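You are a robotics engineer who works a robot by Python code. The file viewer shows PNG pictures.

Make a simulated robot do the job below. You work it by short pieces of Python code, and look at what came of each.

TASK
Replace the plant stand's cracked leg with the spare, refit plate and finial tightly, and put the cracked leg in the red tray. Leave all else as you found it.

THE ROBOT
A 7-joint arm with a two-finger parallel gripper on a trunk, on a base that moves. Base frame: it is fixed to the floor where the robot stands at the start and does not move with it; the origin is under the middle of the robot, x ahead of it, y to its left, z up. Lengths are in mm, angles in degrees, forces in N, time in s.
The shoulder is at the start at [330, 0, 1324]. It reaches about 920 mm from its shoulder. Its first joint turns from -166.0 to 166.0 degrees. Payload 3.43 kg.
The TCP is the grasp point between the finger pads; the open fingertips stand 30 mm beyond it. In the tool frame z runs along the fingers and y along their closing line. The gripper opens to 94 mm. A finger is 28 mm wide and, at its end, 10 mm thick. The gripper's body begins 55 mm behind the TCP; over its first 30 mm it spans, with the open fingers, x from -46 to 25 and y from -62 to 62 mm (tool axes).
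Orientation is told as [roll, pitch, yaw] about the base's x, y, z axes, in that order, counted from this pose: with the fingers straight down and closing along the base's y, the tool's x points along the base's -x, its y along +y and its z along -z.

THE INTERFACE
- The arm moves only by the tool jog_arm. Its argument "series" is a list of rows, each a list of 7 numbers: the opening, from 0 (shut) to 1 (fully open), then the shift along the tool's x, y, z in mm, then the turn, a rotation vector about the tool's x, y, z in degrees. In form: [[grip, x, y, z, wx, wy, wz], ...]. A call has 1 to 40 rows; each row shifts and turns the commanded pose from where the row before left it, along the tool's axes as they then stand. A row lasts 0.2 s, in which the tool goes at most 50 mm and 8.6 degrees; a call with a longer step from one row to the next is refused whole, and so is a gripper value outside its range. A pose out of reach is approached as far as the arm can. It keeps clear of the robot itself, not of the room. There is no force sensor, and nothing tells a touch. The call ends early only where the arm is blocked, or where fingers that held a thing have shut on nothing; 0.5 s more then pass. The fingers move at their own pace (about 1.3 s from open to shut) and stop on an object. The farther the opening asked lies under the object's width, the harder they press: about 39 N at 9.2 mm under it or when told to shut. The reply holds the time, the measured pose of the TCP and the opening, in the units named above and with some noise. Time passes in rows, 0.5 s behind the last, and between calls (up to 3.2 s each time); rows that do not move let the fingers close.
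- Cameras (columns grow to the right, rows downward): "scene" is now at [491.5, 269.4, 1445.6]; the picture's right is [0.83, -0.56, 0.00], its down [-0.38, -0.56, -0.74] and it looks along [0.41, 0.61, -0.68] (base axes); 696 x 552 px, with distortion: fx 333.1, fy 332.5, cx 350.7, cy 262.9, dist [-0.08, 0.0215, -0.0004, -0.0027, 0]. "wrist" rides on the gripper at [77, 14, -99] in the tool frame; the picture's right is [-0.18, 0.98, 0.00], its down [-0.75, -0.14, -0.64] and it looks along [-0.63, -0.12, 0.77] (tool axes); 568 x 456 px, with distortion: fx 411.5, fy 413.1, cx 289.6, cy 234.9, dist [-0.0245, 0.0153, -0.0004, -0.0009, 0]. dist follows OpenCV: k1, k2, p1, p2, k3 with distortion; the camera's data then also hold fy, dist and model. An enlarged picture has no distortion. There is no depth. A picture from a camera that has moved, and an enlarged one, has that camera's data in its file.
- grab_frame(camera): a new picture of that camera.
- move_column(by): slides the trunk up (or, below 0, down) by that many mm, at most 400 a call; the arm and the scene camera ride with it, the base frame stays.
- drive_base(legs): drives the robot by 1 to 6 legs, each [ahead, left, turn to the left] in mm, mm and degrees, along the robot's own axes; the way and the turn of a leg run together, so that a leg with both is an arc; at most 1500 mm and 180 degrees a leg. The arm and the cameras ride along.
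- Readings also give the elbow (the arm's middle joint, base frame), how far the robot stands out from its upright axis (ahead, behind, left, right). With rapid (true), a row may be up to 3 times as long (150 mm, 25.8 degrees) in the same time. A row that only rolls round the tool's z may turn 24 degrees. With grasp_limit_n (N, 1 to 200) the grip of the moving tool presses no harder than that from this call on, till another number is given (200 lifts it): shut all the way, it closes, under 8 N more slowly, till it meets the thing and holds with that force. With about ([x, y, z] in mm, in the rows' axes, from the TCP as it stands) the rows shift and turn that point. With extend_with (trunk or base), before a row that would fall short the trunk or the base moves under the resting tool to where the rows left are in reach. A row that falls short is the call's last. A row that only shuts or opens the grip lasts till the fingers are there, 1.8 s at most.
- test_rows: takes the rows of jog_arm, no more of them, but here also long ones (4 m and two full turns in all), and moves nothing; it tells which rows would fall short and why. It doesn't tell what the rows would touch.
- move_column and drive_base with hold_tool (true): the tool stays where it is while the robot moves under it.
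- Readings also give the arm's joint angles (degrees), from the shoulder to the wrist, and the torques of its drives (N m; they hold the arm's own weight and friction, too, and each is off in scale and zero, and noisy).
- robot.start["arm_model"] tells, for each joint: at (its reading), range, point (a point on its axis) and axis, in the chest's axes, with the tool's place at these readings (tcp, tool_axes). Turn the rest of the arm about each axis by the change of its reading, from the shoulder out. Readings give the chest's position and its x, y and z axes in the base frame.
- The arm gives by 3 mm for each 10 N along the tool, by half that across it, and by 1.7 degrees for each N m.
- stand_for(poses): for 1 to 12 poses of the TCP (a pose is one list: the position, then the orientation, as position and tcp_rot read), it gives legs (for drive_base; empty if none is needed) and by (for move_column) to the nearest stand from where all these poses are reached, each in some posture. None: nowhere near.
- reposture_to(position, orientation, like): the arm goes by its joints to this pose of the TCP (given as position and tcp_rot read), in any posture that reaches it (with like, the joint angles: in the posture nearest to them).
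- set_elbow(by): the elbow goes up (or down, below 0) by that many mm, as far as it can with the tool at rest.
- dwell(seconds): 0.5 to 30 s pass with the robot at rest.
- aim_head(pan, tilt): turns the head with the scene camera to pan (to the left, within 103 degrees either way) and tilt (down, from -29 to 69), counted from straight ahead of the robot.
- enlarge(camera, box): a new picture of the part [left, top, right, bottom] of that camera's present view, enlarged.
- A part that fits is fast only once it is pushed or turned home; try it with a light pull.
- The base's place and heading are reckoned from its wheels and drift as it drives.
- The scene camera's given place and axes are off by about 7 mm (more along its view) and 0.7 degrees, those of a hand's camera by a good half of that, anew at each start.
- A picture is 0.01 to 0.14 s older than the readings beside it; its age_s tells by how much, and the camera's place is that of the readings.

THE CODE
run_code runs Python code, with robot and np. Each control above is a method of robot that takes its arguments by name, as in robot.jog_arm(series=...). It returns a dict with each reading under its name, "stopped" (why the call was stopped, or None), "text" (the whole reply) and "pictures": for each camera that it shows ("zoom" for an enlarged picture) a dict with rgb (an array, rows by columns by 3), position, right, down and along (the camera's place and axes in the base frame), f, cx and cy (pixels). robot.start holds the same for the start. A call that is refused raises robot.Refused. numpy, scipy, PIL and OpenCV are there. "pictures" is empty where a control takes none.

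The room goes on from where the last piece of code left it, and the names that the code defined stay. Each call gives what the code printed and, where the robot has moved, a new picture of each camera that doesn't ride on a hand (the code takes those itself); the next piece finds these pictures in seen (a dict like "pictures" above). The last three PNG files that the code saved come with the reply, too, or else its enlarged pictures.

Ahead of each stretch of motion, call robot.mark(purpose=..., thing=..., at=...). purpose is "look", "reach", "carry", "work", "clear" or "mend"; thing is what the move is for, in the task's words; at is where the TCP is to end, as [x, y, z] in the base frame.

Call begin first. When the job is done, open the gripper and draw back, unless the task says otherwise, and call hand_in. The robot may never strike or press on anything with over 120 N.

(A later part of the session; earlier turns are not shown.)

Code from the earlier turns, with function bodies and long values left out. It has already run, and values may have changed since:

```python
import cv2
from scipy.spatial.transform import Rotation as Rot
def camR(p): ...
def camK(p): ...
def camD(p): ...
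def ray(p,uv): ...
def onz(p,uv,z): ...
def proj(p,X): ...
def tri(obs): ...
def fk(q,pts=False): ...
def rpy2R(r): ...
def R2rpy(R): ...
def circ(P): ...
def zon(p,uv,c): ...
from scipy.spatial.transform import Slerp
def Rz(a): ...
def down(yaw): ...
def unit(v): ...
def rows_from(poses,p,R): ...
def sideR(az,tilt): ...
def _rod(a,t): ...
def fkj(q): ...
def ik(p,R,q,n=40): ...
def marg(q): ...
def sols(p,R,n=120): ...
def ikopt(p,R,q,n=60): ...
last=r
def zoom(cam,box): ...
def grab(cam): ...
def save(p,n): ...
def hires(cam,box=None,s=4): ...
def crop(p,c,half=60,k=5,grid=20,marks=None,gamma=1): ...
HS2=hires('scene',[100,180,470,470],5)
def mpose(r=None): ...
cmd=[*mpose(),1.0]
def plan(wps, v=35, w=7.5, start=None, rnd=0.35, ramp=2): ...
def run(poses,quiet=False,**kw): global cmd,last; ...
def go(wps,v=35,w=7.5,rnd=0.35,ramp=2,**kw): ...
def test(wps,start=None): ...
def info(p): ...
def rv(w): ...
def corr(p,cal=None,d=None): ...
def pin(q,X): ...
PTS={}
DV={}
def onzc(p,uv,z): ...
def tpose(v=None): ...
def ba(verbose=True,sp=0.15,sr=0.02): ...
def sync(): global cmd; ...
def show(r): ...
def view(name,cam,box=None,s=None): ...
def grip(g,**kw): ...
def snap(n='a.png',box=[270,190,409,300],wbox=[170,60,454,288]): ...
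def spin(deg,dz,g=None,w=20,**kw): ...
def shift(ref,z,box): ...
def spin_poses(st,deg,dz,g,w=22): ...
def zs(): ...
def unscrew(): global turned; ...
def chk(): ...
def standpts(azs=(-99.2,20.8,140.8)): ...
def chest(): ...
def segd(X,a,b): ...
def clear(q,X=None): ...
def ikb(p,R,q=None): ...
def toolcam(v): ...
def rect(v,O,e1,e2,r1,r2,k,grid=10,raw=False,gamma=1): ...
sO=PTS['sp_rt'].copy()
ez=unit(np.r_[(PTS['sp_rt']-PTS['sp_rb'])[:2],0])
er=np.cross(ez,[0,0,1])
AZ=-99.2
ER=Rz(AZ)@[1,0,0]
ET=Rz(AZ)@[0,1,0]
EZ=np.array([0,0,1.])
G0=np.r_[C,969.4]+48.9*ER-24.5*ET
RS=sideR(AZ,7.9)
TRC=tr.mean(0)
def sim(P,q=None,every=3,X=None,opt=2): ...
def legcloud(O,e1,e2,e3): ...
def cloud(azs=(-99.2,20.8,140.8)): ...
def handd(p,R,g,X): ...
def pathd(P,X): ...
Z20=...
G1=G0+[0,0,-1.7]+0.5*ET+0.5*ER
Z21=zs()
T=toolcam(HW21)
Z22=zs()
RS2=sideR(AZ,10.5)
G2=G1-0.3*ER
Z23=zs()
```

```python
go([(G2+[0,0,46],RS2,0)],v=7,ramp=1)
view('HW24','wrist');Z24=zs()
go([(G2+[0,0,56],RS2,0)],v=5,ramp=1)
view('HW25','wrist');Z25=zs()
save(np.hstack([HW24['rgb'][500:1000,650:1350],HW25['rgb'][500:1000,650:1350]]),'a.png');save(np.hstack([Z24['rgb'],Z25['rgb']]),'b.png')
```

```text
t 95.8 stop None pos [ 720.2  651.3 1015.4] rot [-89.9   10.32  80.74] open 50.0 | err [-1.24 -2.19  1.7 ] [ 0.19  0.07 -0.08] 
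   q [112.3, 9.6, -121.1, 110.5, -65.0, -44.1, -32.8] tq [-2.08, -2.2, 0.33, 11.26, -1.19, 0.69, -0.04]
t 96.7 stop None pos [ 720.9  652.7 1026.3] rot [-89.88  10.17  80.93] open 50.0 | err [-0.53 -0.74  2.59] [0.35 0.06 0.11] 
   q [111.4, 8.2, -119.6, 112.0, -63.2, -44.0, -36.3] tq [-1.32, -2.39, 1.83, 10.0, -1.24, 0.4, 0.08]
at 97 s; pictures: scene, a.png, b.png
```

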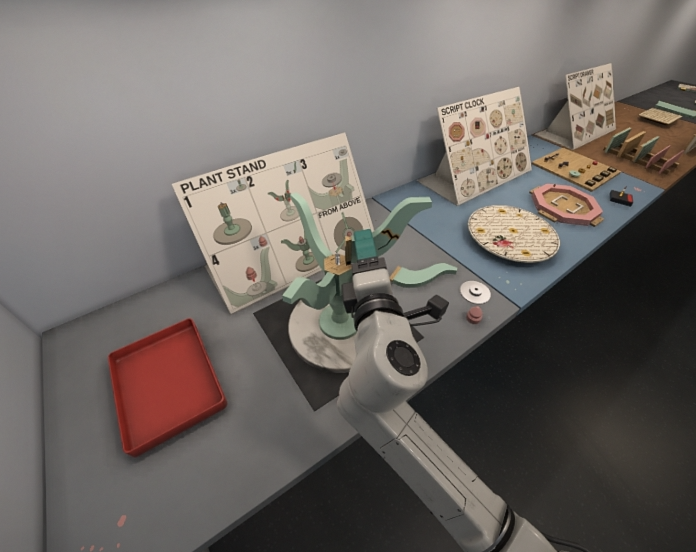

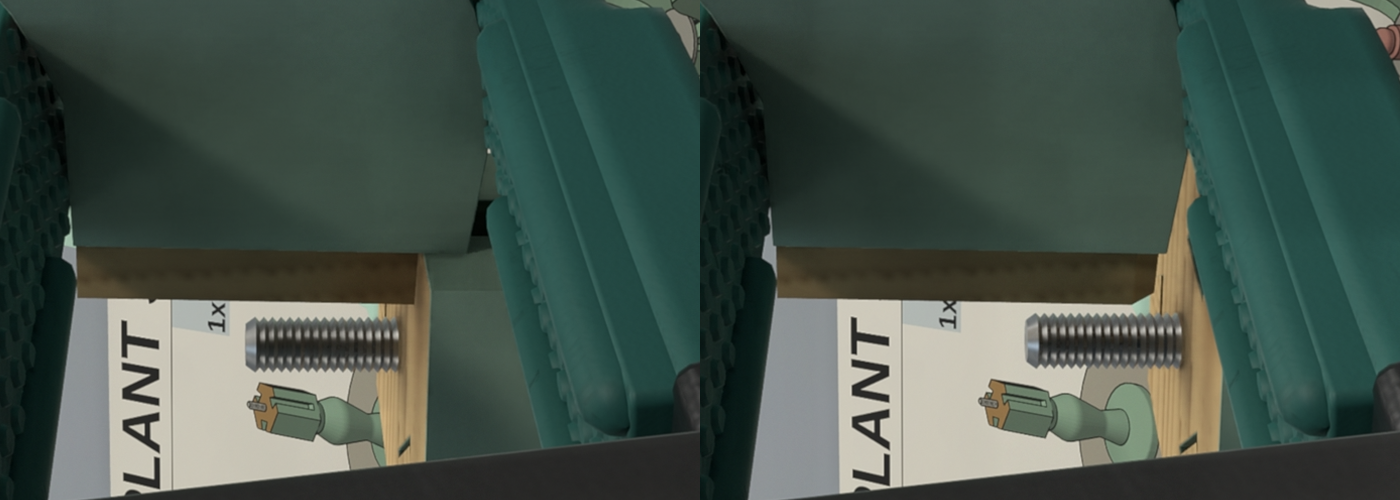

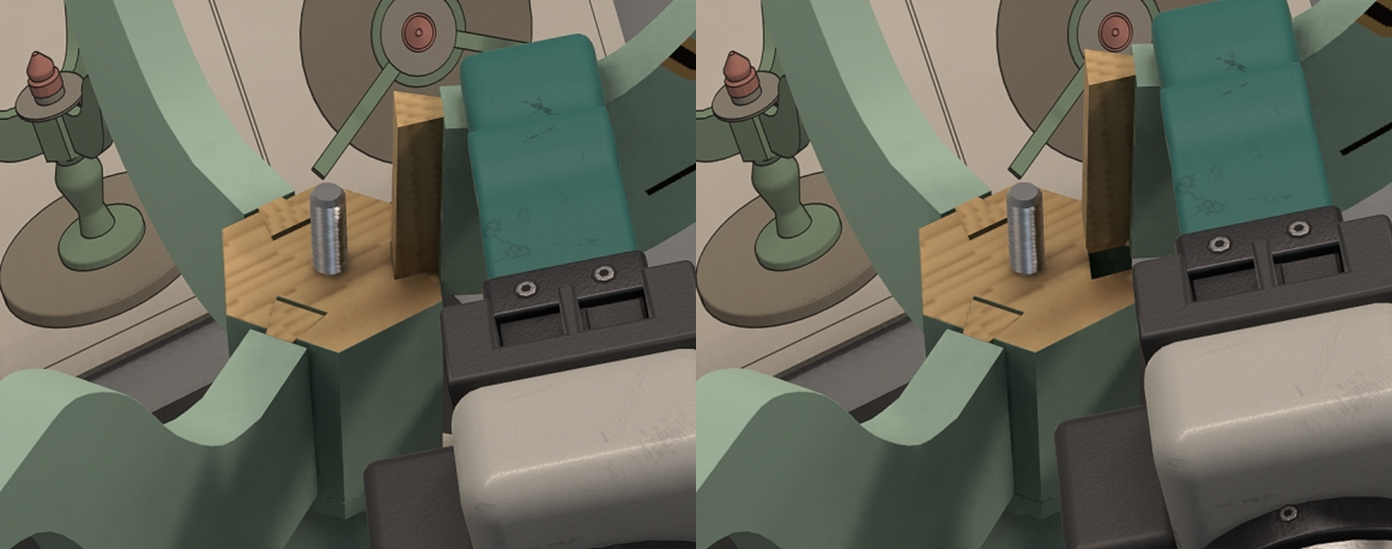

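```python
def legtool(t=11.0,O=(-21,-27,25.6)):
    c,s=np.cos(np.radians(t)),np.sin(np.radians(t));return legcloud(np.array(O),np.array([c,s,0]),np.array([s,-c,0]),EZ)
LT=legtool();FT=np.array([[x,y,30] for x in(-14,14) for y in(-48,48)])
UT=Rz(19.6)
print('tray floor corners',(onzc(HS2,[[112,945],[520,762],[660,1160],[185,1420]],803)-TRC)@UT)
print(tri([(corr(HW15,d=DV['HW15']),(343,775)),(corr(HW14,d=DV['HW14']),(378,694)),(corr(HS2),(674,1138))]))
X2=cloud((20.8,140.8))
for yaw in (130,145,160):
    Y=(np.r_[LT,FT]@down(yaw).T)@UT;mid=(Y.max(0)+Y.min(0))/2;tp=TRC-UT@mid;tp[2]=836
    print(yaw,(Y.max(0)-Y.min(0)).round(),tp.round())
yaw=150;Y=(np.r_[LT,FT]@down(yaw).T)@UT;TP=TRC-UT@((Y.max(0)+Y.min(0))/2);TP[2]=836
o,Rc=chest();q=ikb(TP,down(yaw),[5,82,-105,75,86,-73,-50])
for sgn in (1,-1):
    qq=q.copy();nv0=None
    for i in range(8):
        print(qq.round(),round(marg(qq)),clear(qq,X2))
        for j in range(5):
            nv=np.linalg.svd(fkj(qq)[3])[2][-1];nv*=np.sign(nv[2])*sgn;qq=ikb(TP,down(yaw),qq+4*nv)
        if marg(qq)<0: break
```

```text
tray floor corners [[105.31  78.82 -22.  ]
 [103.36 -78.37 -22.  ]
 [-99.68 -74.07 -22.  ]
 [-96.19  79.69 -22.  ]]
(array([632.44, 937.84, 829.05]), [array([ 0.5, -1.7]), array([0.4, 1.5]), array([-0.8, -0.4])])
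130 [158. 120.  14.] [ 673. 1063.  836.]
145 [172.  95.  14.] [ 669. 1045.  836.]
160 [177.  92.  14.] [ 666. 1038.  836.]
[  -2.   75. -106.   56.   86.  -68.  -68.] 41 {'upper': 79, 'fore': 45, 'wrist': 184, 'hand': 179, 'elbow': array([ 525.,  752., 1165.])}
[ -1.  69. -94.  55.  74. -75. -70.] 40 {'upper': 69, 'fore': 31, 'wrist': 184, 'hand': 179, 'elbow': array([ 516.,  745., 1135.])}
[ -2.  63. -80.  54.  62. -81. -73.] 34 {'upper': 71, 'fore': 35, 'wrist': 184, 'hand': 179, 'elbow': array([ 502.,  746., 1107.])}
[ -5.  58. -67.  52.  51. -86. -77.] 29 {'upper': 82, 'fore': 51, 'wrist': 184, 'hand': 179, 'elbow': array([ 484.,  754., 1086.])}
[-10.  54. -52.  50.  40. -90. -82.] 25 {'upper': 97, 'fore': 72, 'wrist': 184, 'hand': 179, 'elbow': array([ 464.,  766., 1072.])}
[-15.  51. -38.  47.  29. -92. -87.] 23 {'upper': 113, 'fore': 95, 'wrist': 184, 'hand': 179, 'elbow': array([ 446.,  781., 1064.])}
[-21.  51. -23.  44.  18. -92. -92.] 23 {'upper': 130, 'fore': 115, 'wrist': 184, 'hand': 179, 'elbow': array([ 430.,  798., 1064.])}
[-27.  51.  -9.  41.   7. -92. -96.] 23 {'upper': 145, 'fore': 134, 'wrist': 184, 'hand': 179, 'elbow': array([ 417.,  814., 1068.])}
[  -2.   75. -106.   56.   86.  -68.  -68.] 41 {'upper': 79, 'fore': 45, 'wrist': 184, 'hand': 179, 'elbow': array([ 525.,  752., 1165.])}
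[  -4.   81. -119.   56.   99.  -61.  -68.] 28 {'upper': 97, 'fore': 68, 'wrist': 184, 'hand': 179, 'elbow': array([ 525.,  766., 1195.])}
[  -8.   85. -130.   55.  112.  -55.  -71.] 17 {'upper': 119, 'fore': 94, 'wrist': 184, 'hand': 179, 'elbow': array([ 518.,  786., 1218.])}
[ -13.   89. -141.   53.  126.  -50.  -76.] 6 {'upper': 140, 'fore': 118, 'wrist': 184, 'hand': 179, 'elbow': array([ 505.,  807., 1234.])}
at 97 s; pictures: none, as the robot has not moved
```

```python
def mixR(A,B,t): return Slerp([0,1],Rot.from_matrix([A,B]))(t).as_matrix()
from scipy.spatial import cKDTree
def heldd(P,L,X):
    k=cKDTree(X);return min((round(k.query(L@R.T+p)[0].min()),i) for i,(g,p,R) in enumerate(P))
RT=down(150)
way=[(G2+[0,0,95]+8*ER,RS2,0),([712,660,1135],mixR(RS2,down(100),0.45),0),([690,800,1150],down(110),0),([*TP[:2]-[0,40],1120],down(140),0),([*TP[:2],990],RT,0)]
P=plan(way,v=42,w=8.2,ramp=3);print(len(P),pathd(P,X2),heldd(P[3:],LT,X2))
t=robot.test_rows(series=rows_from(P+plan([(TP,RT,0)],start=[P[-1][1],P[-1][2],0]),cmd[0],cmd[1]))['text'];print(t)
_=sim(P,X=X2,opt=0)
```

```text
24 {'fing': (23, 0), 'body': (40, 0), 'cam': (122, 0)} (38, 0)
every row is in reach
0 [ 721.  651. 1034.] [ 111.    7. -118.  113.  -62.  -44.  -39.] 29 {'upper': 351, 'fore': 97, 'wrist': 91, 'hand': 32, 'elbow': array([244., 553., 902.])}
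3 [ 718.  650. 1084.] [ 116.  -17. -114.  126.  -38.  -54.  -88.] 21 {'upper': 324, 'fore': 72, 'wrist': 67, 'hand': 48, 'elbow': array([257., 702., 923.])}
6 [ 713.  663. 1123.] [ 135.  -41. -129.  126.  -41.  -88. -114.] 18 {'upper': 220, 'fore': 116, 'wrist': 145, 'hand': 83, 'elbow': array([ 344.,  808., 1010.])}
9 [ 704.  711. 1140.] [ 141.  -56. -135.  112.  -52. -109. -120.] 6 {'upper': 176, 'fore': 129, 'wrist': 198, 'hand': 100, 'elbow': array([ 393.,  848., 1087.])}
12 [ 694.  777. 1147.] [ 142.  -66. -135.   93.  -58. -123. -119.] -8 {'upper': 173, 'fore': 152, 'wrist': 224, 'hand': 111, 'elbow': array([ 415.,  865., 1145.])}
15 [ 682.  874. 1139.] [ 139.  -70. -135.   78.  -55. -125. -117.] -10 {'upper': 203, 'fore': 191, 'wrist': 232, 'hand': 125, 'elbow': array([ 399.,  886., 1172.])}
18 [ 670.  986. 1112.] [ 134.  -72. -136.   62.  -48. -118. -115.] -6 {'upper': 233, 'fore': 235, 'wrist': 257, 'hand': 174, 'elbow': array([ 377.,  902., 1185.])}
21 [ 669. 1030. 1019.] [ 134.  -67. -135.   53.  -43. -107. -116.] -1 {'upper': 224, 'fore': 220, 'wrist': 224, 'hand': 176, 'elbow': array([ 373.,  895., 1155.])}
23 [ 669. 1039.  990.] [ 135.  -66. -135.   49.  -41. -103. -116.] 0 {'upper': 219, 'fore': 215, 'wrist': 217, 'hand': 180, 'elbow': array([ 374.,  891., 1147.])}
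at 97 s; pictures: scene
```

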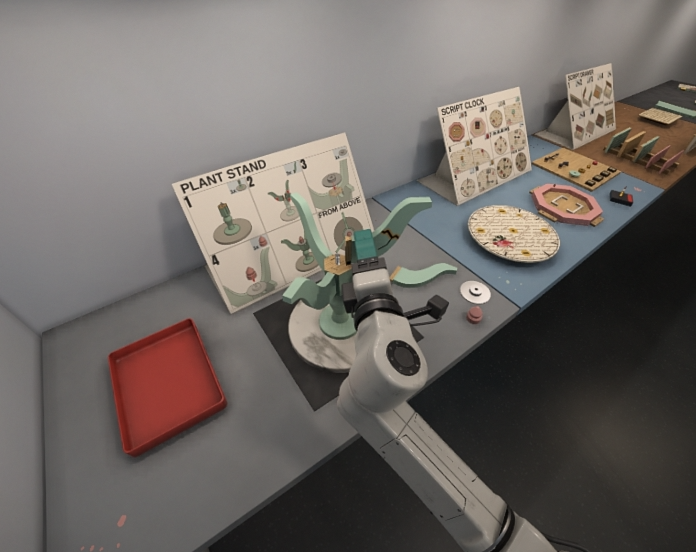

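```python
import re
def probe(way):
    p,R=cmd[0],cmd[1];P=[]
    for a,b,g in way:
        p=p if a is None else np.array(a,float);R=R if b is None else b;P.append((0,p,R))
    rows=rows_from(P,cmd[0],cmd[1]);n=len(rows);k=40-n;st=min(8,200/k)
    t=robot.test_rows(series=rows+[[0,0,0,0,0,0,-st]]*k)['text']
    m=re.search(r'row (\d+)',t)
    return t[:200] if not m or int(m.group(1))<=n else ('J7 about',round(-172+(int(m.group(1))-n-0.5)*st),t[t.find('('):][:40])
for i in range(1,6): print(i,probe(way[:i]))
print(probe(way+[(TP,RT,0)]))
SPG=sO+25.5*er-22.5*ez;SPG[2]=832;RSP=down(np.degrees(np.arctan2(er[1],er[0]))+11+180);print(SPG,R2rpy(RSP))
back=[(TP,RT,0),([*TP[:2],1120],RT,0),([720,720,1150],down(100),0),([*SPG[:2],1100],RSP,0),(SPG,RSP,0)]
print(probe(way+back))
print(probe(way+back+[([*SPG[:2],950],RSP,0),([760,540,1020],mixR(RSP,RS2,0.6),0),(G2+[0,0,60],RS2,0),(G2,RS2,0)]))
```

```text
1 every row is in reach
2 ('J7 about', 25, "(row 40: the arm would meet the robot's ")
3 ('J7 about', -18, '(row 32: joint 7 at its end (1 is at the')
4 ('J7 about', -47, '(row 27: joint 7 at its end (1 is at the')
5 ('J7 about', -55, '(row 26: joint 7 at its end (1 is at the')
('J7 about', -63, '(row 25: joint 7 at its end (1 is at the')
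[849.02 508.24 832.  ] [ 0.    0.   54.14]
('J7 about', -15, '(row 34: joint 7 at its end (1 is at the')
every row is in reach
at 97 s; pictures: scene
```

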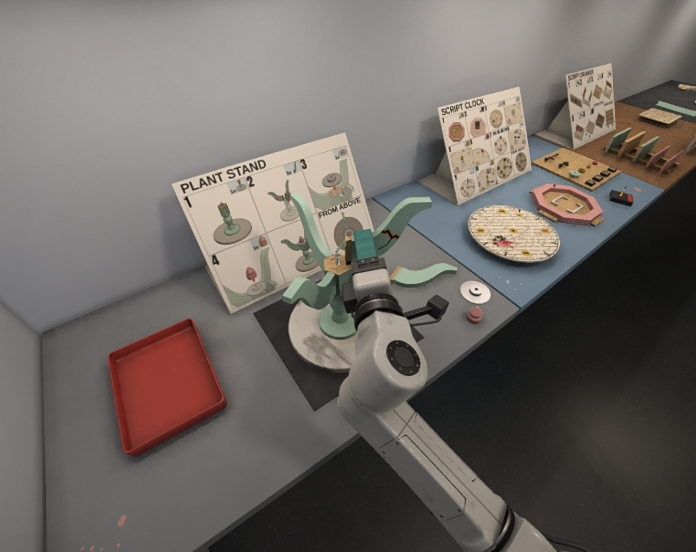

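```python
robot.mark(purpose='carry',thing='cracked leg',at=TP.tolist())
run(P);print(last['elbow'],clear(np.array(last['joint angles']),X2))
view('HW26','wrist',s=2);save(HW26,'a.png')
```

```text
t 104.5 stop None pos [ 667.  1036.1  992.1] rot [ -0.18   0.33 150.21] open 50.0 | err [-1.55 -2.73  2.11] [-0.01 -0.37  0.21] 
   q [6.5, 80.9, -89.7, 73.9, 80.7, -87.6, -61.4] tq [0.04, 23.89, 8.86, 2.26, -1.12, -0.14, 0.0]
[556.3, 708.2, 1215.4] {'upper': 110, 'fore': 91, 'wrist': 213, 'hand': 177, 'elbow': array([ 556.,  709., 1214.])}
at 104 s; pictures: scene, a.png
```

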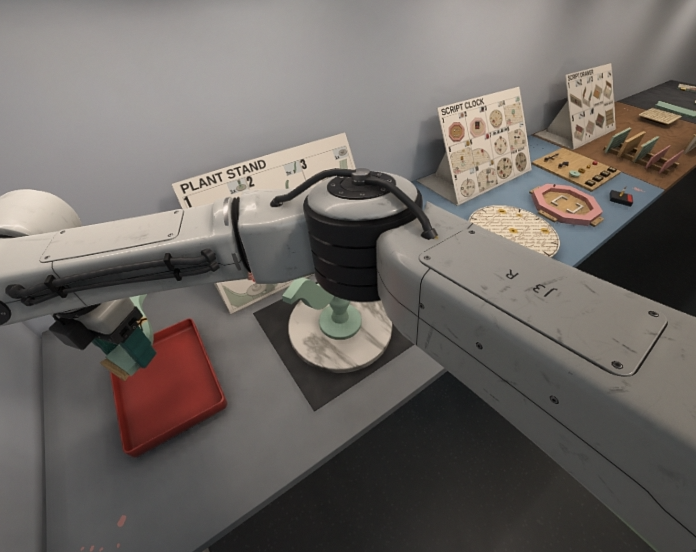

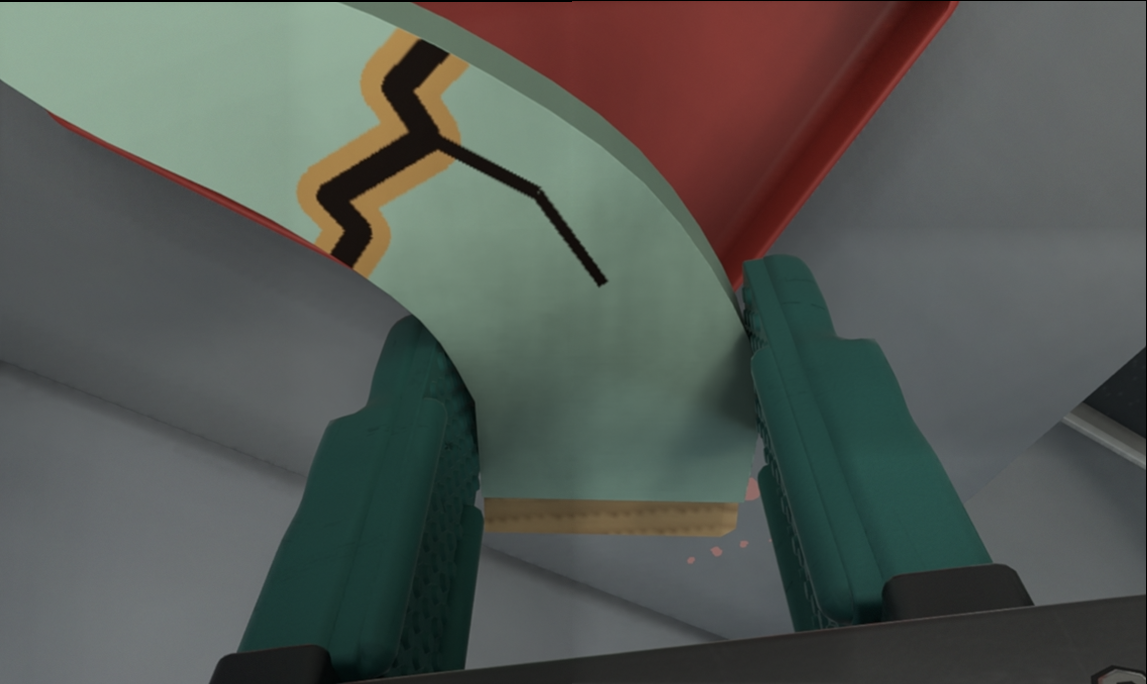

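```python
last=robot.set_elbow(by=45);show(last);print(last['elbow'])
go([([*TP[:2],872],RT,0)],v=32,ramp=2);print(last['elbow'],clear(np.array(last['joint angles']),X2))
view('HS27','scene',[60,230,380,470],3);save(HS27,'a.png')
```

```text
t 105.6 stop None pos [ 667.1 1036.4  992.3] rot [ -0.1    0.29 150.15] open 50.0 | err [-1.42 -2.46  2.33] [-0.06 -0.31  0.15] 
   q [5.6, 88.1, -101.5, 73.5, 91.0, -78.4, -61.0] tq [-0.1, 24.48, 8.33, 0.75, -1.14, -0.09, -0.03]
[559.7, 712.0, 1260.4]
t 107.1 stop None pos [ 666.8 1037.1  873.9] rot [ -0.18   0.22 150.06] open 50.0 | err [-1.69 -1.69  1.95] [ 0.04 -0.28  0.06] 
   q [1.5, 78.2, -105.8, 63.7, 85.7, -70.7, -64.4] tq [-1.11, 24.09, 6.09, 1.2, -1.19, -0.06, -0.14]
[539.7, 734.4, 1192.9] {'upper': 90, 'fore': 56, 'wrist': 182, 'hand': 176, 'elbow': array([ 540.,  736., 1190.])}
at 107 s; pictures: scene, a.png
```

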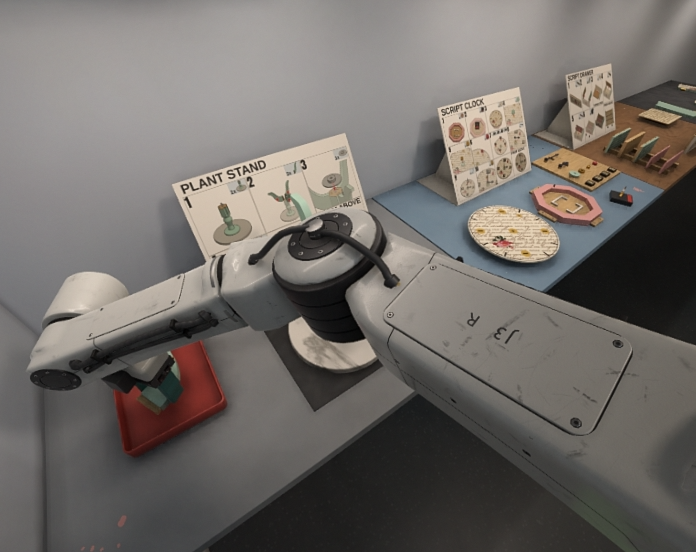

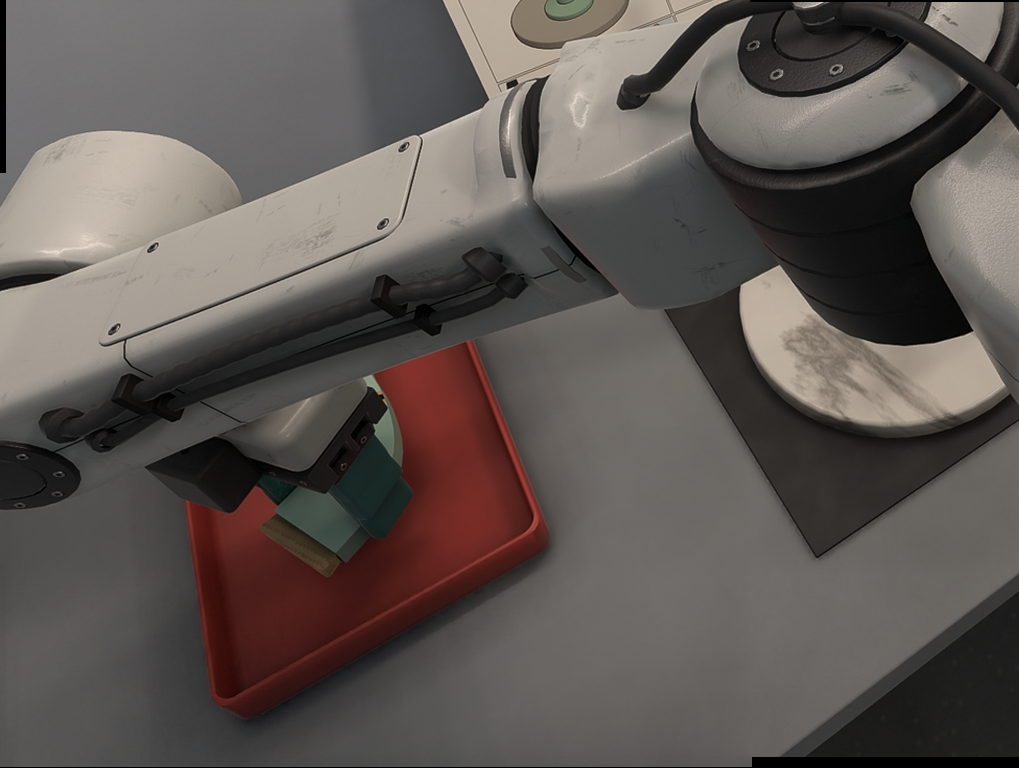

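```python
def drum(q,h=(-75,65),r=62):
    o,Rc=chest();p,Rt,P,J=fkj(q);c=Rc@P[3]+o;a=Rc@J[3:,3];a*=np.sign(a[2]);e1=unit(np.cross(a,[1,0,0]));e2=np.cross(a,e1);th=np.linspace(0,2*np.pi,40)
    return np.concatenate([c+a*k+r*(np.outer(np.cos(th),e1)+np.outer(np.sin(th),e2)) for k in h])
S=grab('scene');S['cam']='scene';im=S['rgb'].copy();D=drum(np.array(last['joint angles']))
for u in proj(corr(S),D): cv2.circle(im,tuple(int(x) for x in u),1,(255,255,0),-1)
save(im,'a.png')
qf=ikb(TP,RT);print(cKDTree(X2).query(D)[0].min(),cKDTree(X2).query(drum(qf))[0].min(),clear(qf,X2))
tr=onzc(HS2,[[58,915],[520,711],[688,1147],[137,1446]],829);p,R=tpose();Y=(np.r_[LT,FT]@R.T+p-tr.mean(0))@UT;print(Y.min(0),Y.max(0),(tr-tr.mean(0))@UT)
```

```text
76.49900022471736 76.68516152746479 {'upper': 79, 'fore': 45, 'wrist': 184, 'hand': 179, 'elbow': array([ 525.,  752., 1166.])}
[-86.07 -41.96  12.13] [88.31 42.48 27.01] [[ 110.55   86.51    0.  ]
 [ 109.46  -86.54    0.  ]
 [-112.37  -84.87    0.  ]
 [-107.64   84.9     0.  ]]
at 107 s; pictures: a.png
```

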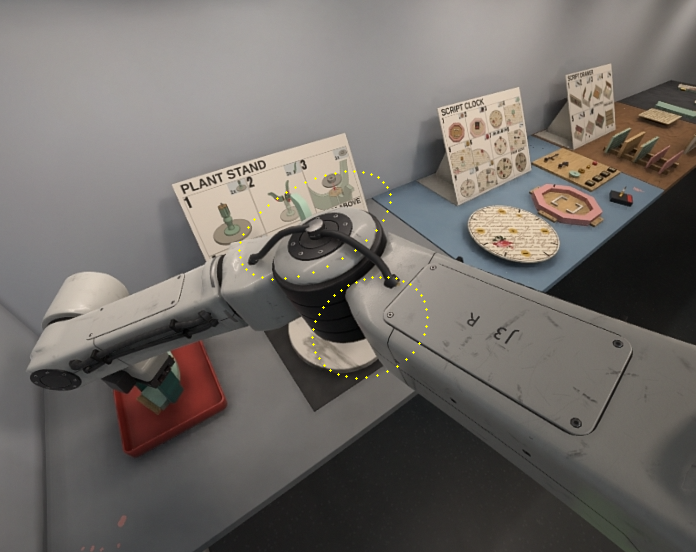

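```python
P=plan([([*TP[:2],843],RT,0)],v=14,ramp=1);P+=plan([([*TP[:2],833.5],RT,0)],v=4,ramp=1,start=[P[-1][1],P[-1][2],0]);run(P)
_=snap('a.png',box=[95,310,240,465],wbox=[0,0,568,456])
```

```text
t 109.2 stop None pos [ 667.8 1037.9  836.2] rot [ -0.14   0.22 150.19] open 50.0 | err [-0.73 -0.97  2.74] [ 0.01 -0.26  0.19] 
   q [-0.9, 74.3, -105.7, 57.5, 84.2, -68.4, -67.2] tq [-0.92, 23.57, 7.16, 1.01, -0.99, -0.15, -0.04]
at 109 s; pictures: scene, a.png
```

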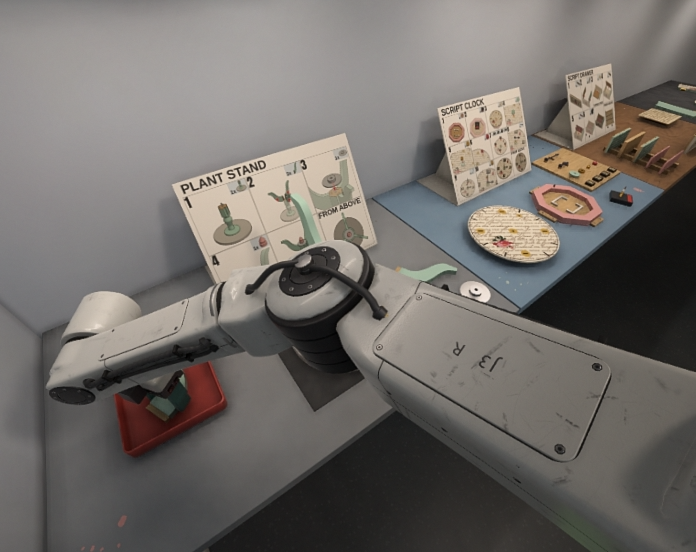

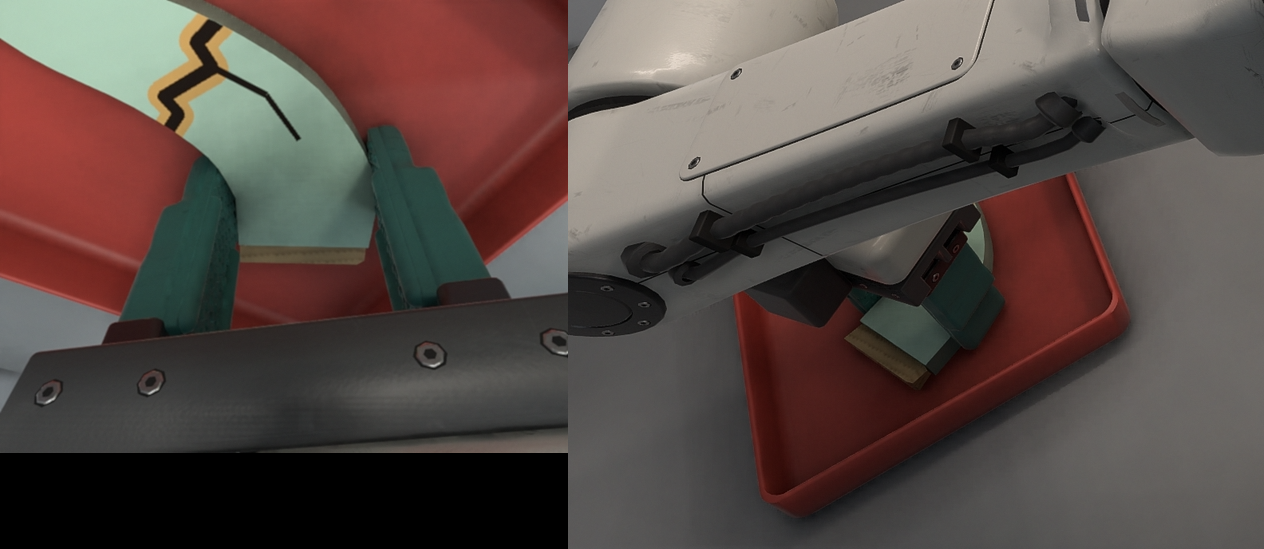

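```python
sO=PTS['sp_rt'].copy();sO[2]=813.7;ez=unit(np.r_[(PTS['sp_rt']-PTS['sp_rb'])[:2],0]);er=np.cross(ez,[0,0,1])
SPG=sO+25.8*er-22.5*ez;SPG[2]=832;RSP=down(np.degrees(np.arctan2(er[1],er[0]))+11+180);print(SPG,R2rpy(RSP))
robot.mark(purpose='clear',thing='cracked leg',at=[*TP[:2],900])
run([(0.72,cmd[0],cmd[1])])
way=[([*TP[:2],900],RT,0.72),([*TP[:2]+[5,-30],1130],down(138),0.72),([735,740,1150],down(95),0.72),([830,540,1090],down(62),0.72),([*SPG[:2],960],RSP,0.72),([*SPG[:2],868],RSP,0.72)]
P=plan(way,v=45,w=8.2,ramp=3);print(len(P),pathd(P,X2));_=sim(P,X=X2,opt=0,every=4)
t=robot.test_rows(series=rows_from(P,cmd[0],cmd[1]))['text'];print(t)
if t.startswith('every') and min(v[0] for v in pathd(P,X2).values())>25:
    robot.mark(purpose='reach',thing='spare leg',at=SPG.tolist())
    run(P);print(last['elbow'],clear(np.array(last['joint angles']),X2))
    view('HW28','wrist');save(HW28,'a.png');Z28=zs();save(Z28,'b.png')
```

```text
[848.81 507.37 832.  ] [ 0.    0.   54.59]
t 110.2 stop None pos [ 668.3 1036.9  835.4] rot [ -0.14   0.24 150.22] open 67.9 | err [-0.23 -1.91  1.92] [ 0.01 -0.28  0.22] 
   q [-1.0, 74.2, -105.7, 57.3, 84.3, -68.4, -67.3] tq [-1.11, 24.25, 6.19, 1.51, -1.17, -0.04, 0.06]
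26 {'fing': (51, 12), 'body': (101, 25), 'cam': (119, 25)}
0 [ 669. 1039.  845.] [  -1.   75. -105.   57.   85.  -69.  -67.] 42 {'upper': 80, 'fore': 45, 'wrist': 183, 'hand': 178, 'elbow': array([ 528.,  748., 1169.])}
4 [ 670. 1027.  990.] [   7.   88. -100.   75.   90.  -80.  -56.] 35 {'upper': 142, 'fore': 120, 'wrist': 206, 'hand': 169, 'elbow': array([ 563.,  705., 1253.])}
8 [ 684.  965. 1126.] [ 18.  99. -92.  86.  99. -88. -42.] 25 {'upper': 234, 'fore': 216, 'wrist': 256, 'hand': 169, 'elbow': array([ 576.,  638., 1334.])}
12 [ 722.  798. 1145.] [ 41. 103. -90. 100. 102. -87. -24.] 21 {'upper': 334, 'fore': 230, 'wrist': 225, 'hand': 119, 'elbow': array([ 565.,  491., 1357.])}
16 [ 785.  635. 1119.] [ 56. 101. -94.  96. 101. -85. -18.] 23 {'upper': 386, 'fore': 230, 'wrist': 225, 'hand': 127, 'elbow': array([ 533.,  402., 1344.])}
20 [ 840.  523. 1022.] [  59.   93. -101.   80.   95.  -80.  -17.] 31 {'upper': 374, 'fore': 181, 'wrist': 176, 'hand': 144, 'elbow': array([ 530.,  384., 1284.])}
24 [849. 507. 879.] [  54.   80. -108.   66.   88.  -70.  -20.] 39 {'upper': 313, 'fore': 97, 'wrist': 92, 'hand': 117, 'elbow': array([ 538.,  414., 1199.])}
25 [849. 507. 868.] [  53.   79. -108.   64.   87.  -69.  -20.] 39 {'upper': 306, 'fore': 91, 'wrist': 86, 'hand': 108, 'elbow': array([ 538.,  418., 1192.])}
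every row is in reach
t 115.8 stop None pos [848.5 505.4 870. ] rot [ 0.12 -0.02 54.77] open 67.9 | err [-0.32 -2.    1.99] [0.08 0.09 0.18] 
   q [53.4, 79.7, -108.9, 64.5, 88.6, -68.6, -20.6] tq [-0.2, 24.35, 6.98, 0.23, -0.94, -0.09, 0.06]
[540.0, 417.6, 1196.2] {'upper': 307, 'fore': 93, 'wrist': 88, 'hand': 109, 'elbow': array([ 540.,  417., 1194.])}
at 116 s; pictures: scene, a.png, b.png
```

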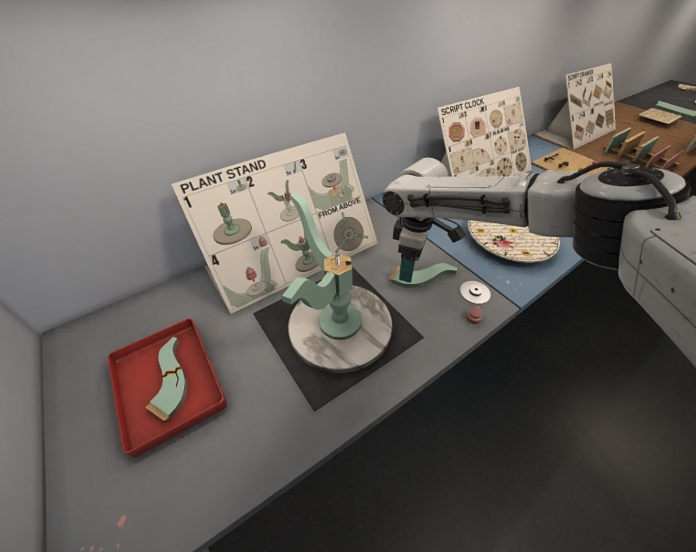

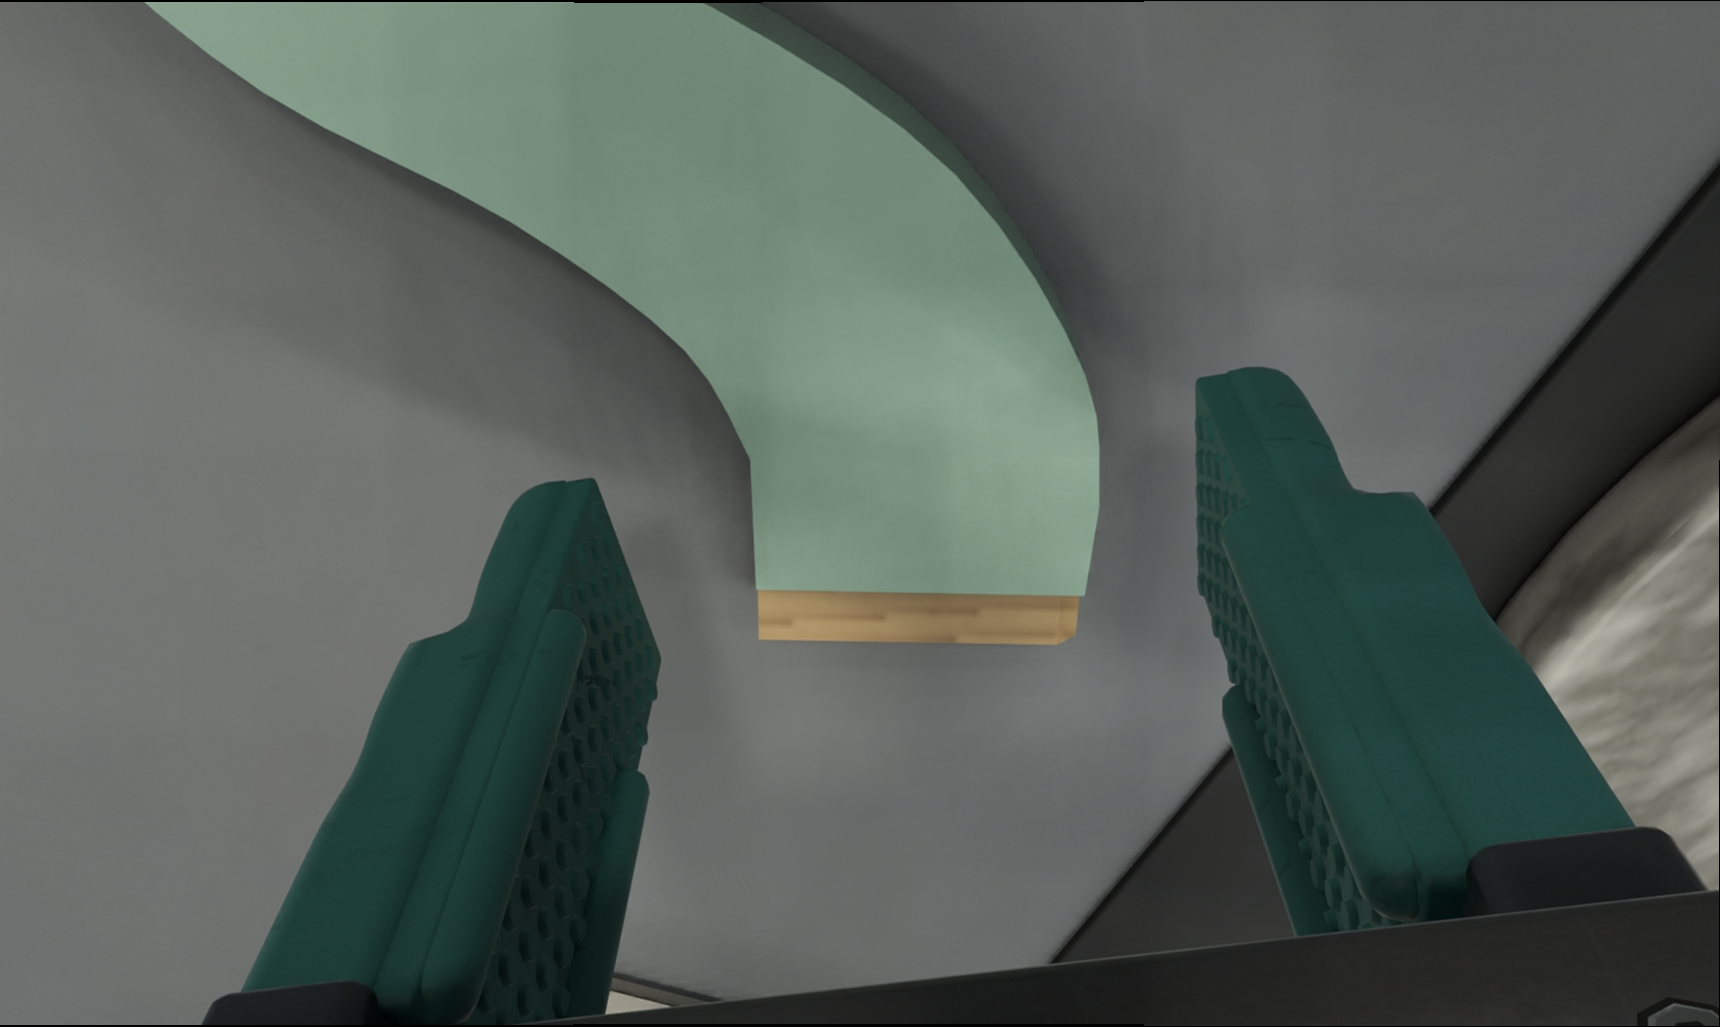

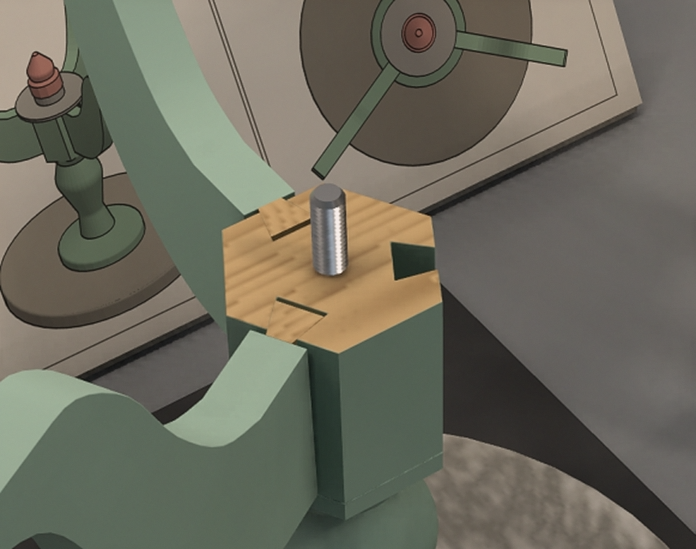

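```python
print('stand shift',shift(Z20,Z28,[220,180,380,360]),shift(Z20,Z28,[10,40,150,300]))
save(np.hstack([crop(HW25,(727,765),45,5,gamma=0.6),crop(HW25,(1105,775),45,5,gamma=0.6),crop(HW28,(758,610),45,5),crop(HW28,(1075,615),45,5)]),'a.png')
def legin(v,a,b):
    T=toolcam(v);z=20
    for i in range(8):
        X=onz(T,[a,b],z);L=np.linalg.norm(X[1]-X[0]);z=(z-T['position'][2])*50/L+T['position'][2]
    return X[0],X[1],-np.degrees(np.arctan2(*(X[1]-X[0])[:2]))
print(legin(HW28,(756,589.5),(1085,595.5)));print(legin(HW25,(725,746),(1117.5,753)))
```

```text
stand shift (array([-0.44, -0.27]), np.float32(0.96713525)) (array([-0.37, -0.37]), np.float32(0.9461425))
(array([-22.77, -26.38,  56.6 ]), array([-32.76,  22.61,  56.6 ]), np.float64(11.526055223771431))
(array([-20.5 , -26.92,  18.67]), array([-30.56,  22.06,  18.67]), np.float64(11.60950808642221))
at 116 s; pictures: a.png
```

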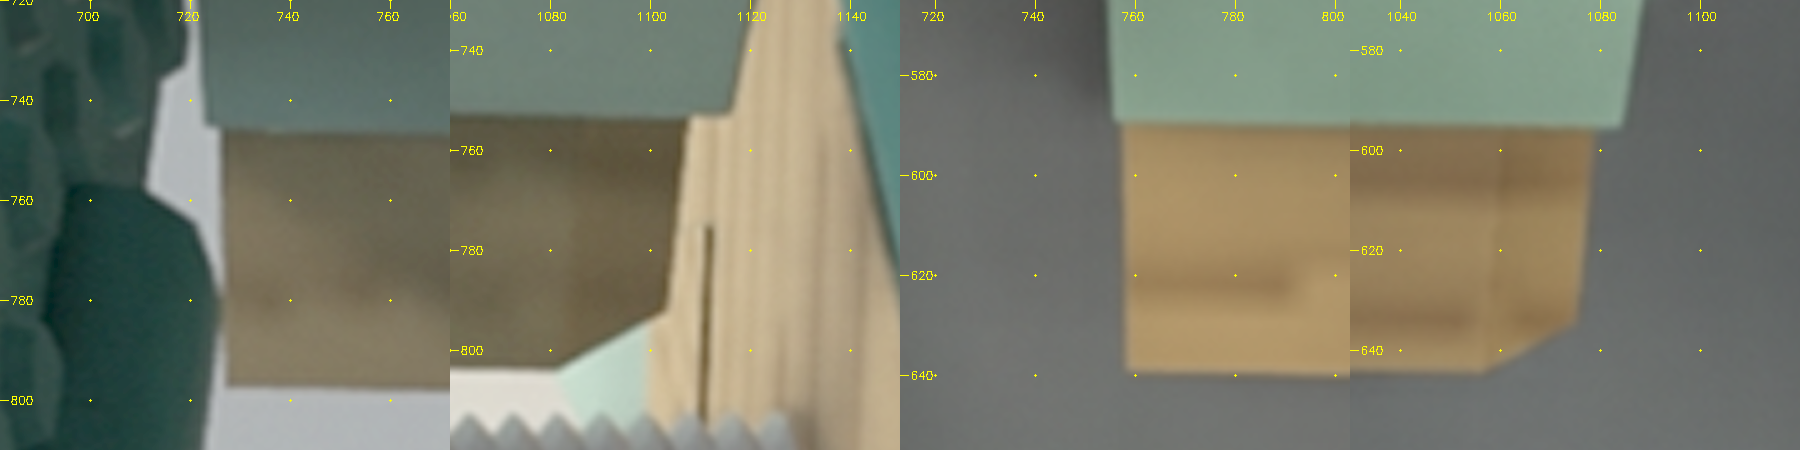

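```python
REF=legin(HW25,(723,745.3),(1116.3,752.8));print(REF)
go([(cmd[0]+cmd[1]@[-2.2,0.7,38.0],None,0.72)],v=12,ramp=2)
view('HW29','wrist');save(HW29['rgb'][300:900,500:1400],'a.png');save(np.hstack([crop(HW29,(727,765),45,5,gamma=0.6),crop(HW29,(1105,775),45,5,gamma=0.6)]),'b.png')
```

```text
(array([-20.16, -27.07,  18.47]), array([-30.3 ,  21.89,  18.47]), np.float64(11.704216828202192))
t 117.2 stop None pos [850.7 508.4 832.2] rot [ 0.14 -0.09 54.74] open 67.9 | err [ 1.16 -1.2   2.19] [0.16 0.06 0.16] 
   q [50.2, 76.4, -110.2, 58.0, 88.7, -65.8, -23.1] tq [-1.31, 24.5, 5.9, 0.83, -1.15, 0.01, 0.13]
at 117 s; pictures: scene, a.png, b.png
```

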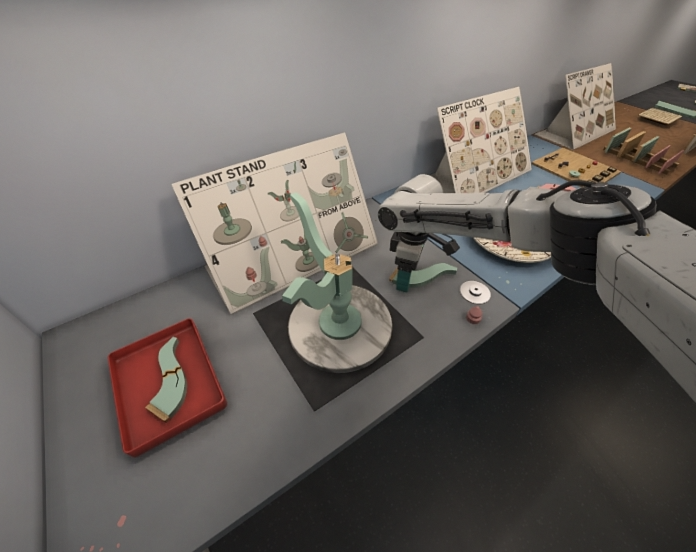

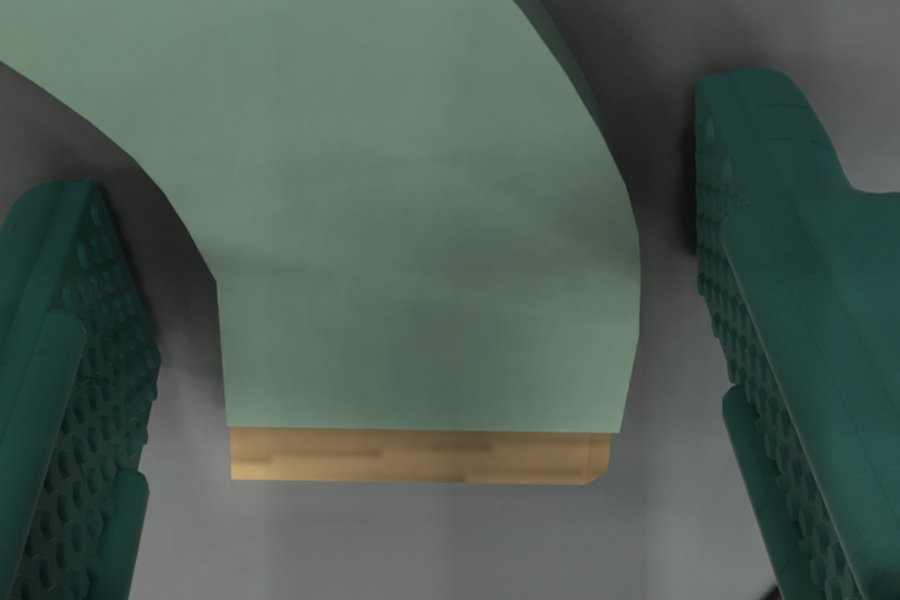

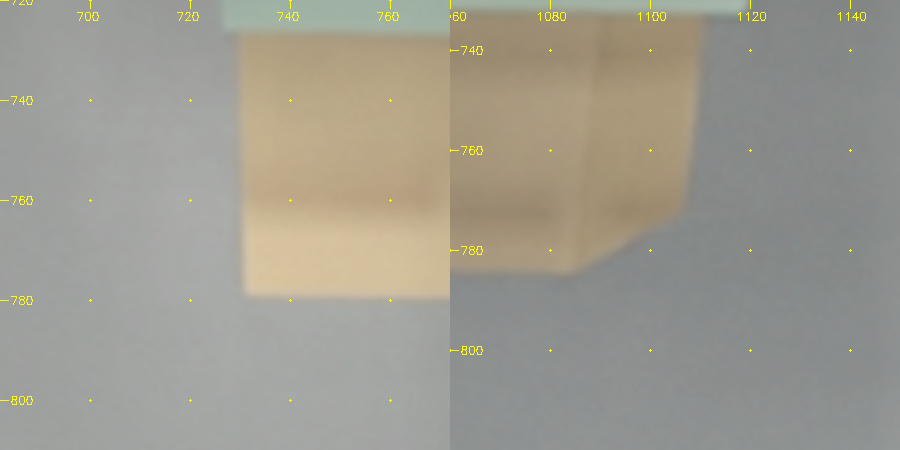

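```python
print(legin(HW29,(726.5,726),(1119,733)))
robot.mark(purpose='carry',thing='spare leg',at=(G2+[0,0,56]).tolist())
grip(0)
view('HW30','wrist');save(HW30['rgb'][300:900,500:1400],'a.png');save(np.hstack([crop(HW30,(727,750),45,5,gamma=0.6),crop(HW30,(1105,750),45,5,gamma=0.6)]),'b.png')
```

```text
(array([-18.63, -26.38,  20.32]), array([-28.67,  22.6 ,  20.32]), np.float64(11.593952207399292))
t 118.8 stop None pos [851.5 508.6 834.4] rot [ 0.13 -0.02 54.81] open 50.0 | err [ 2.03 -0.96  4.39] [0.09 0.1  0.22] 
   q [50.2, 76.4, -110.2, 57.9, 88.6, -65.8, -23.1] tq [-1.81, 23.81, 5.87, 0.24, -0.96, 0.06, 0.04]
at 119 s; pictures: scene, a.png, b.png
```

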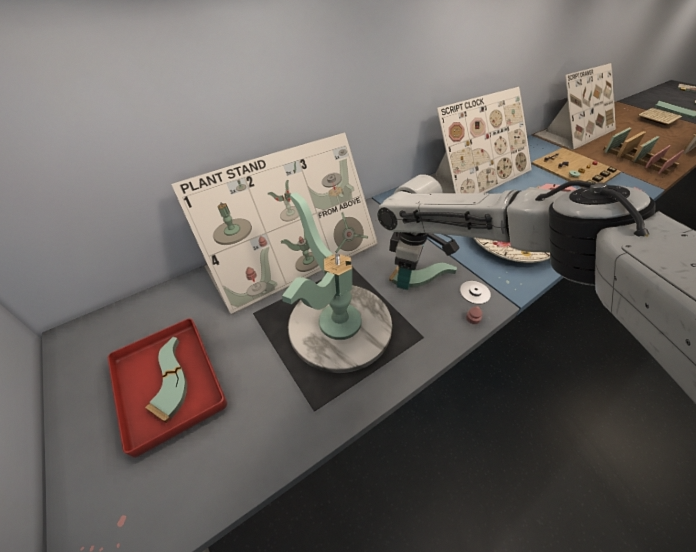

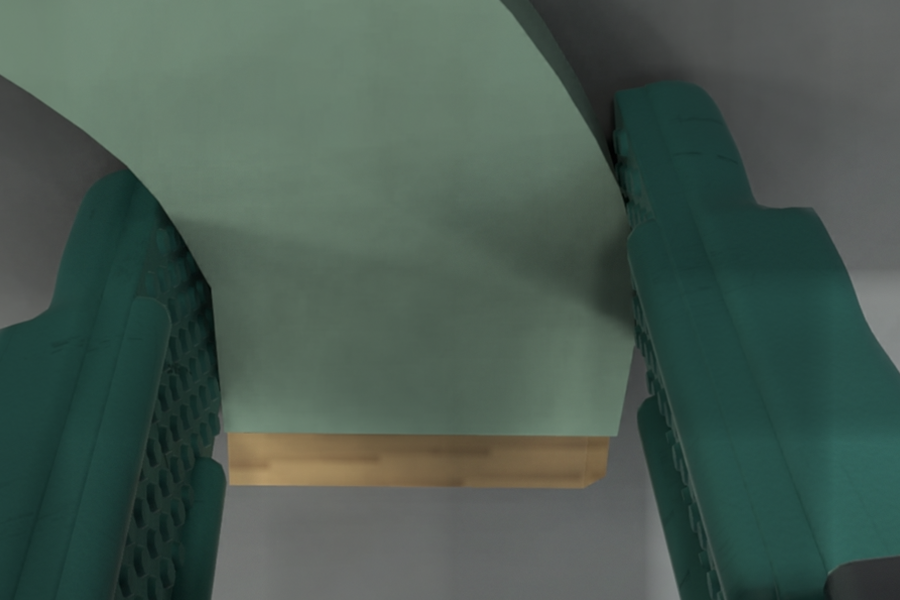

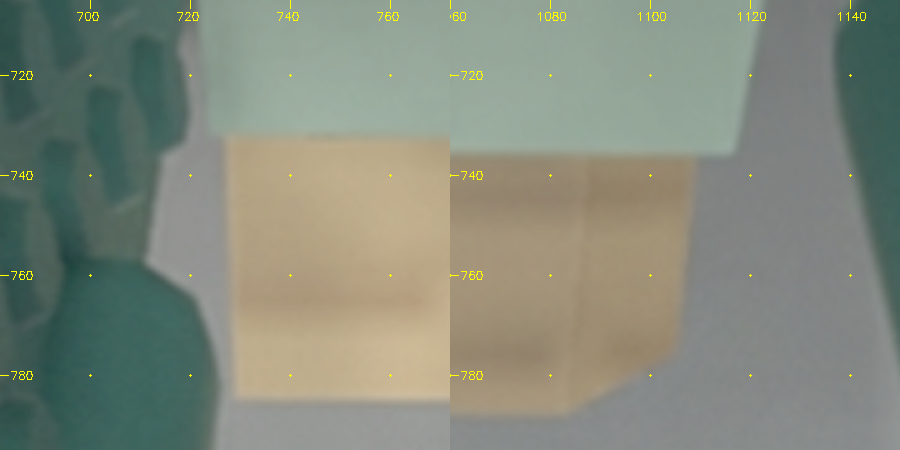

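```python
NEW=legin(HW30,(724,732),(1116.7,735.8));print(NEW)
RS3=sideR(AZ,10.5+0.95-(REF[2]-NEW[2]));G3=G2+1.0*ER+RS2@REF[1]-RS3@NEW[1];print(G3,G2)
LT=legtool(NEW[2],NEW[0]+[0,0,7])
way=[([*cmd[0][:2],900],None,0),([790,540,1010],mixR(cmd[1],RS3,0.5),0),(G3+[0,0,85]+45*ER,RS3,0),(G3+[0,0,78]+3*ER,RS3,0),(G3+[0,0,60],RS3,0)]
P=plan(way,v=32,w=7.5,ramp=4);print(len(P),pathd(P,X2),heldd(P[:-5],LT,X2),heldd(P,LT,X2),min((LT@R.T+p)[:,2].min() for g,p,R in P))
t=robot.test_rows(series=rows_from(P+plan([(G3,RS3,0),(G3-60*ET,RS3,0)],start=[P[-1][1],P[-1][2],0]),cmd[0],cmd[1]))['text'];print(t)
if t.startswith('every') and min(v[0] for v in pathd(P,X2).values())>10:
    run(P);print(last['elbow'],clear(np.array(last['joint angles']),X2))
    view('HW31','wrist');Z31=zs()
    save(np.hstack([HW25['rgb'][500:1000,650:1350],HW31['rgb'][500:1000,650:1350]]),'a.png');save(np.hstack([Z25['rgb'],Z31['rgb']]),'b.png')
```

```text
(array([-19.25, -26.84,  19.95]), array([-28.77,  22.25,  19.95]), np.float64(10.97586421312415))
[720.1  654.38 967.86] [721.46 653.47 967.7 ]
21 {'fing': (19, 20), 'body': (37, 20), 'cam': (94, 0)} (35, 0) (8, 20) 802.3979147622711
every row is in reach
t 123.5 stop None pos [ 720.5  651.8 1030.5] rot [-90.2   10.47  81.03] open 50.0 | err [ 0.35 -2.54  2.66] [ 0.22 -0.23  0.27] 
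   q [65.6, 68.5, -129.9, 115.9, -37.5, -95.9, 11.7] tq [0.06, 14.15, 7.57, 5.45, -1.14, -0.47, 0.1]
[472.6, 365.1, 1114.4] {'upper': 282, 'fore': 129, 'wrist': 96, 'hand': 32, 'elbow': array([ 474.,  365., 1116.])}
at 123 s; pictures: scene, a.png, b.png
```

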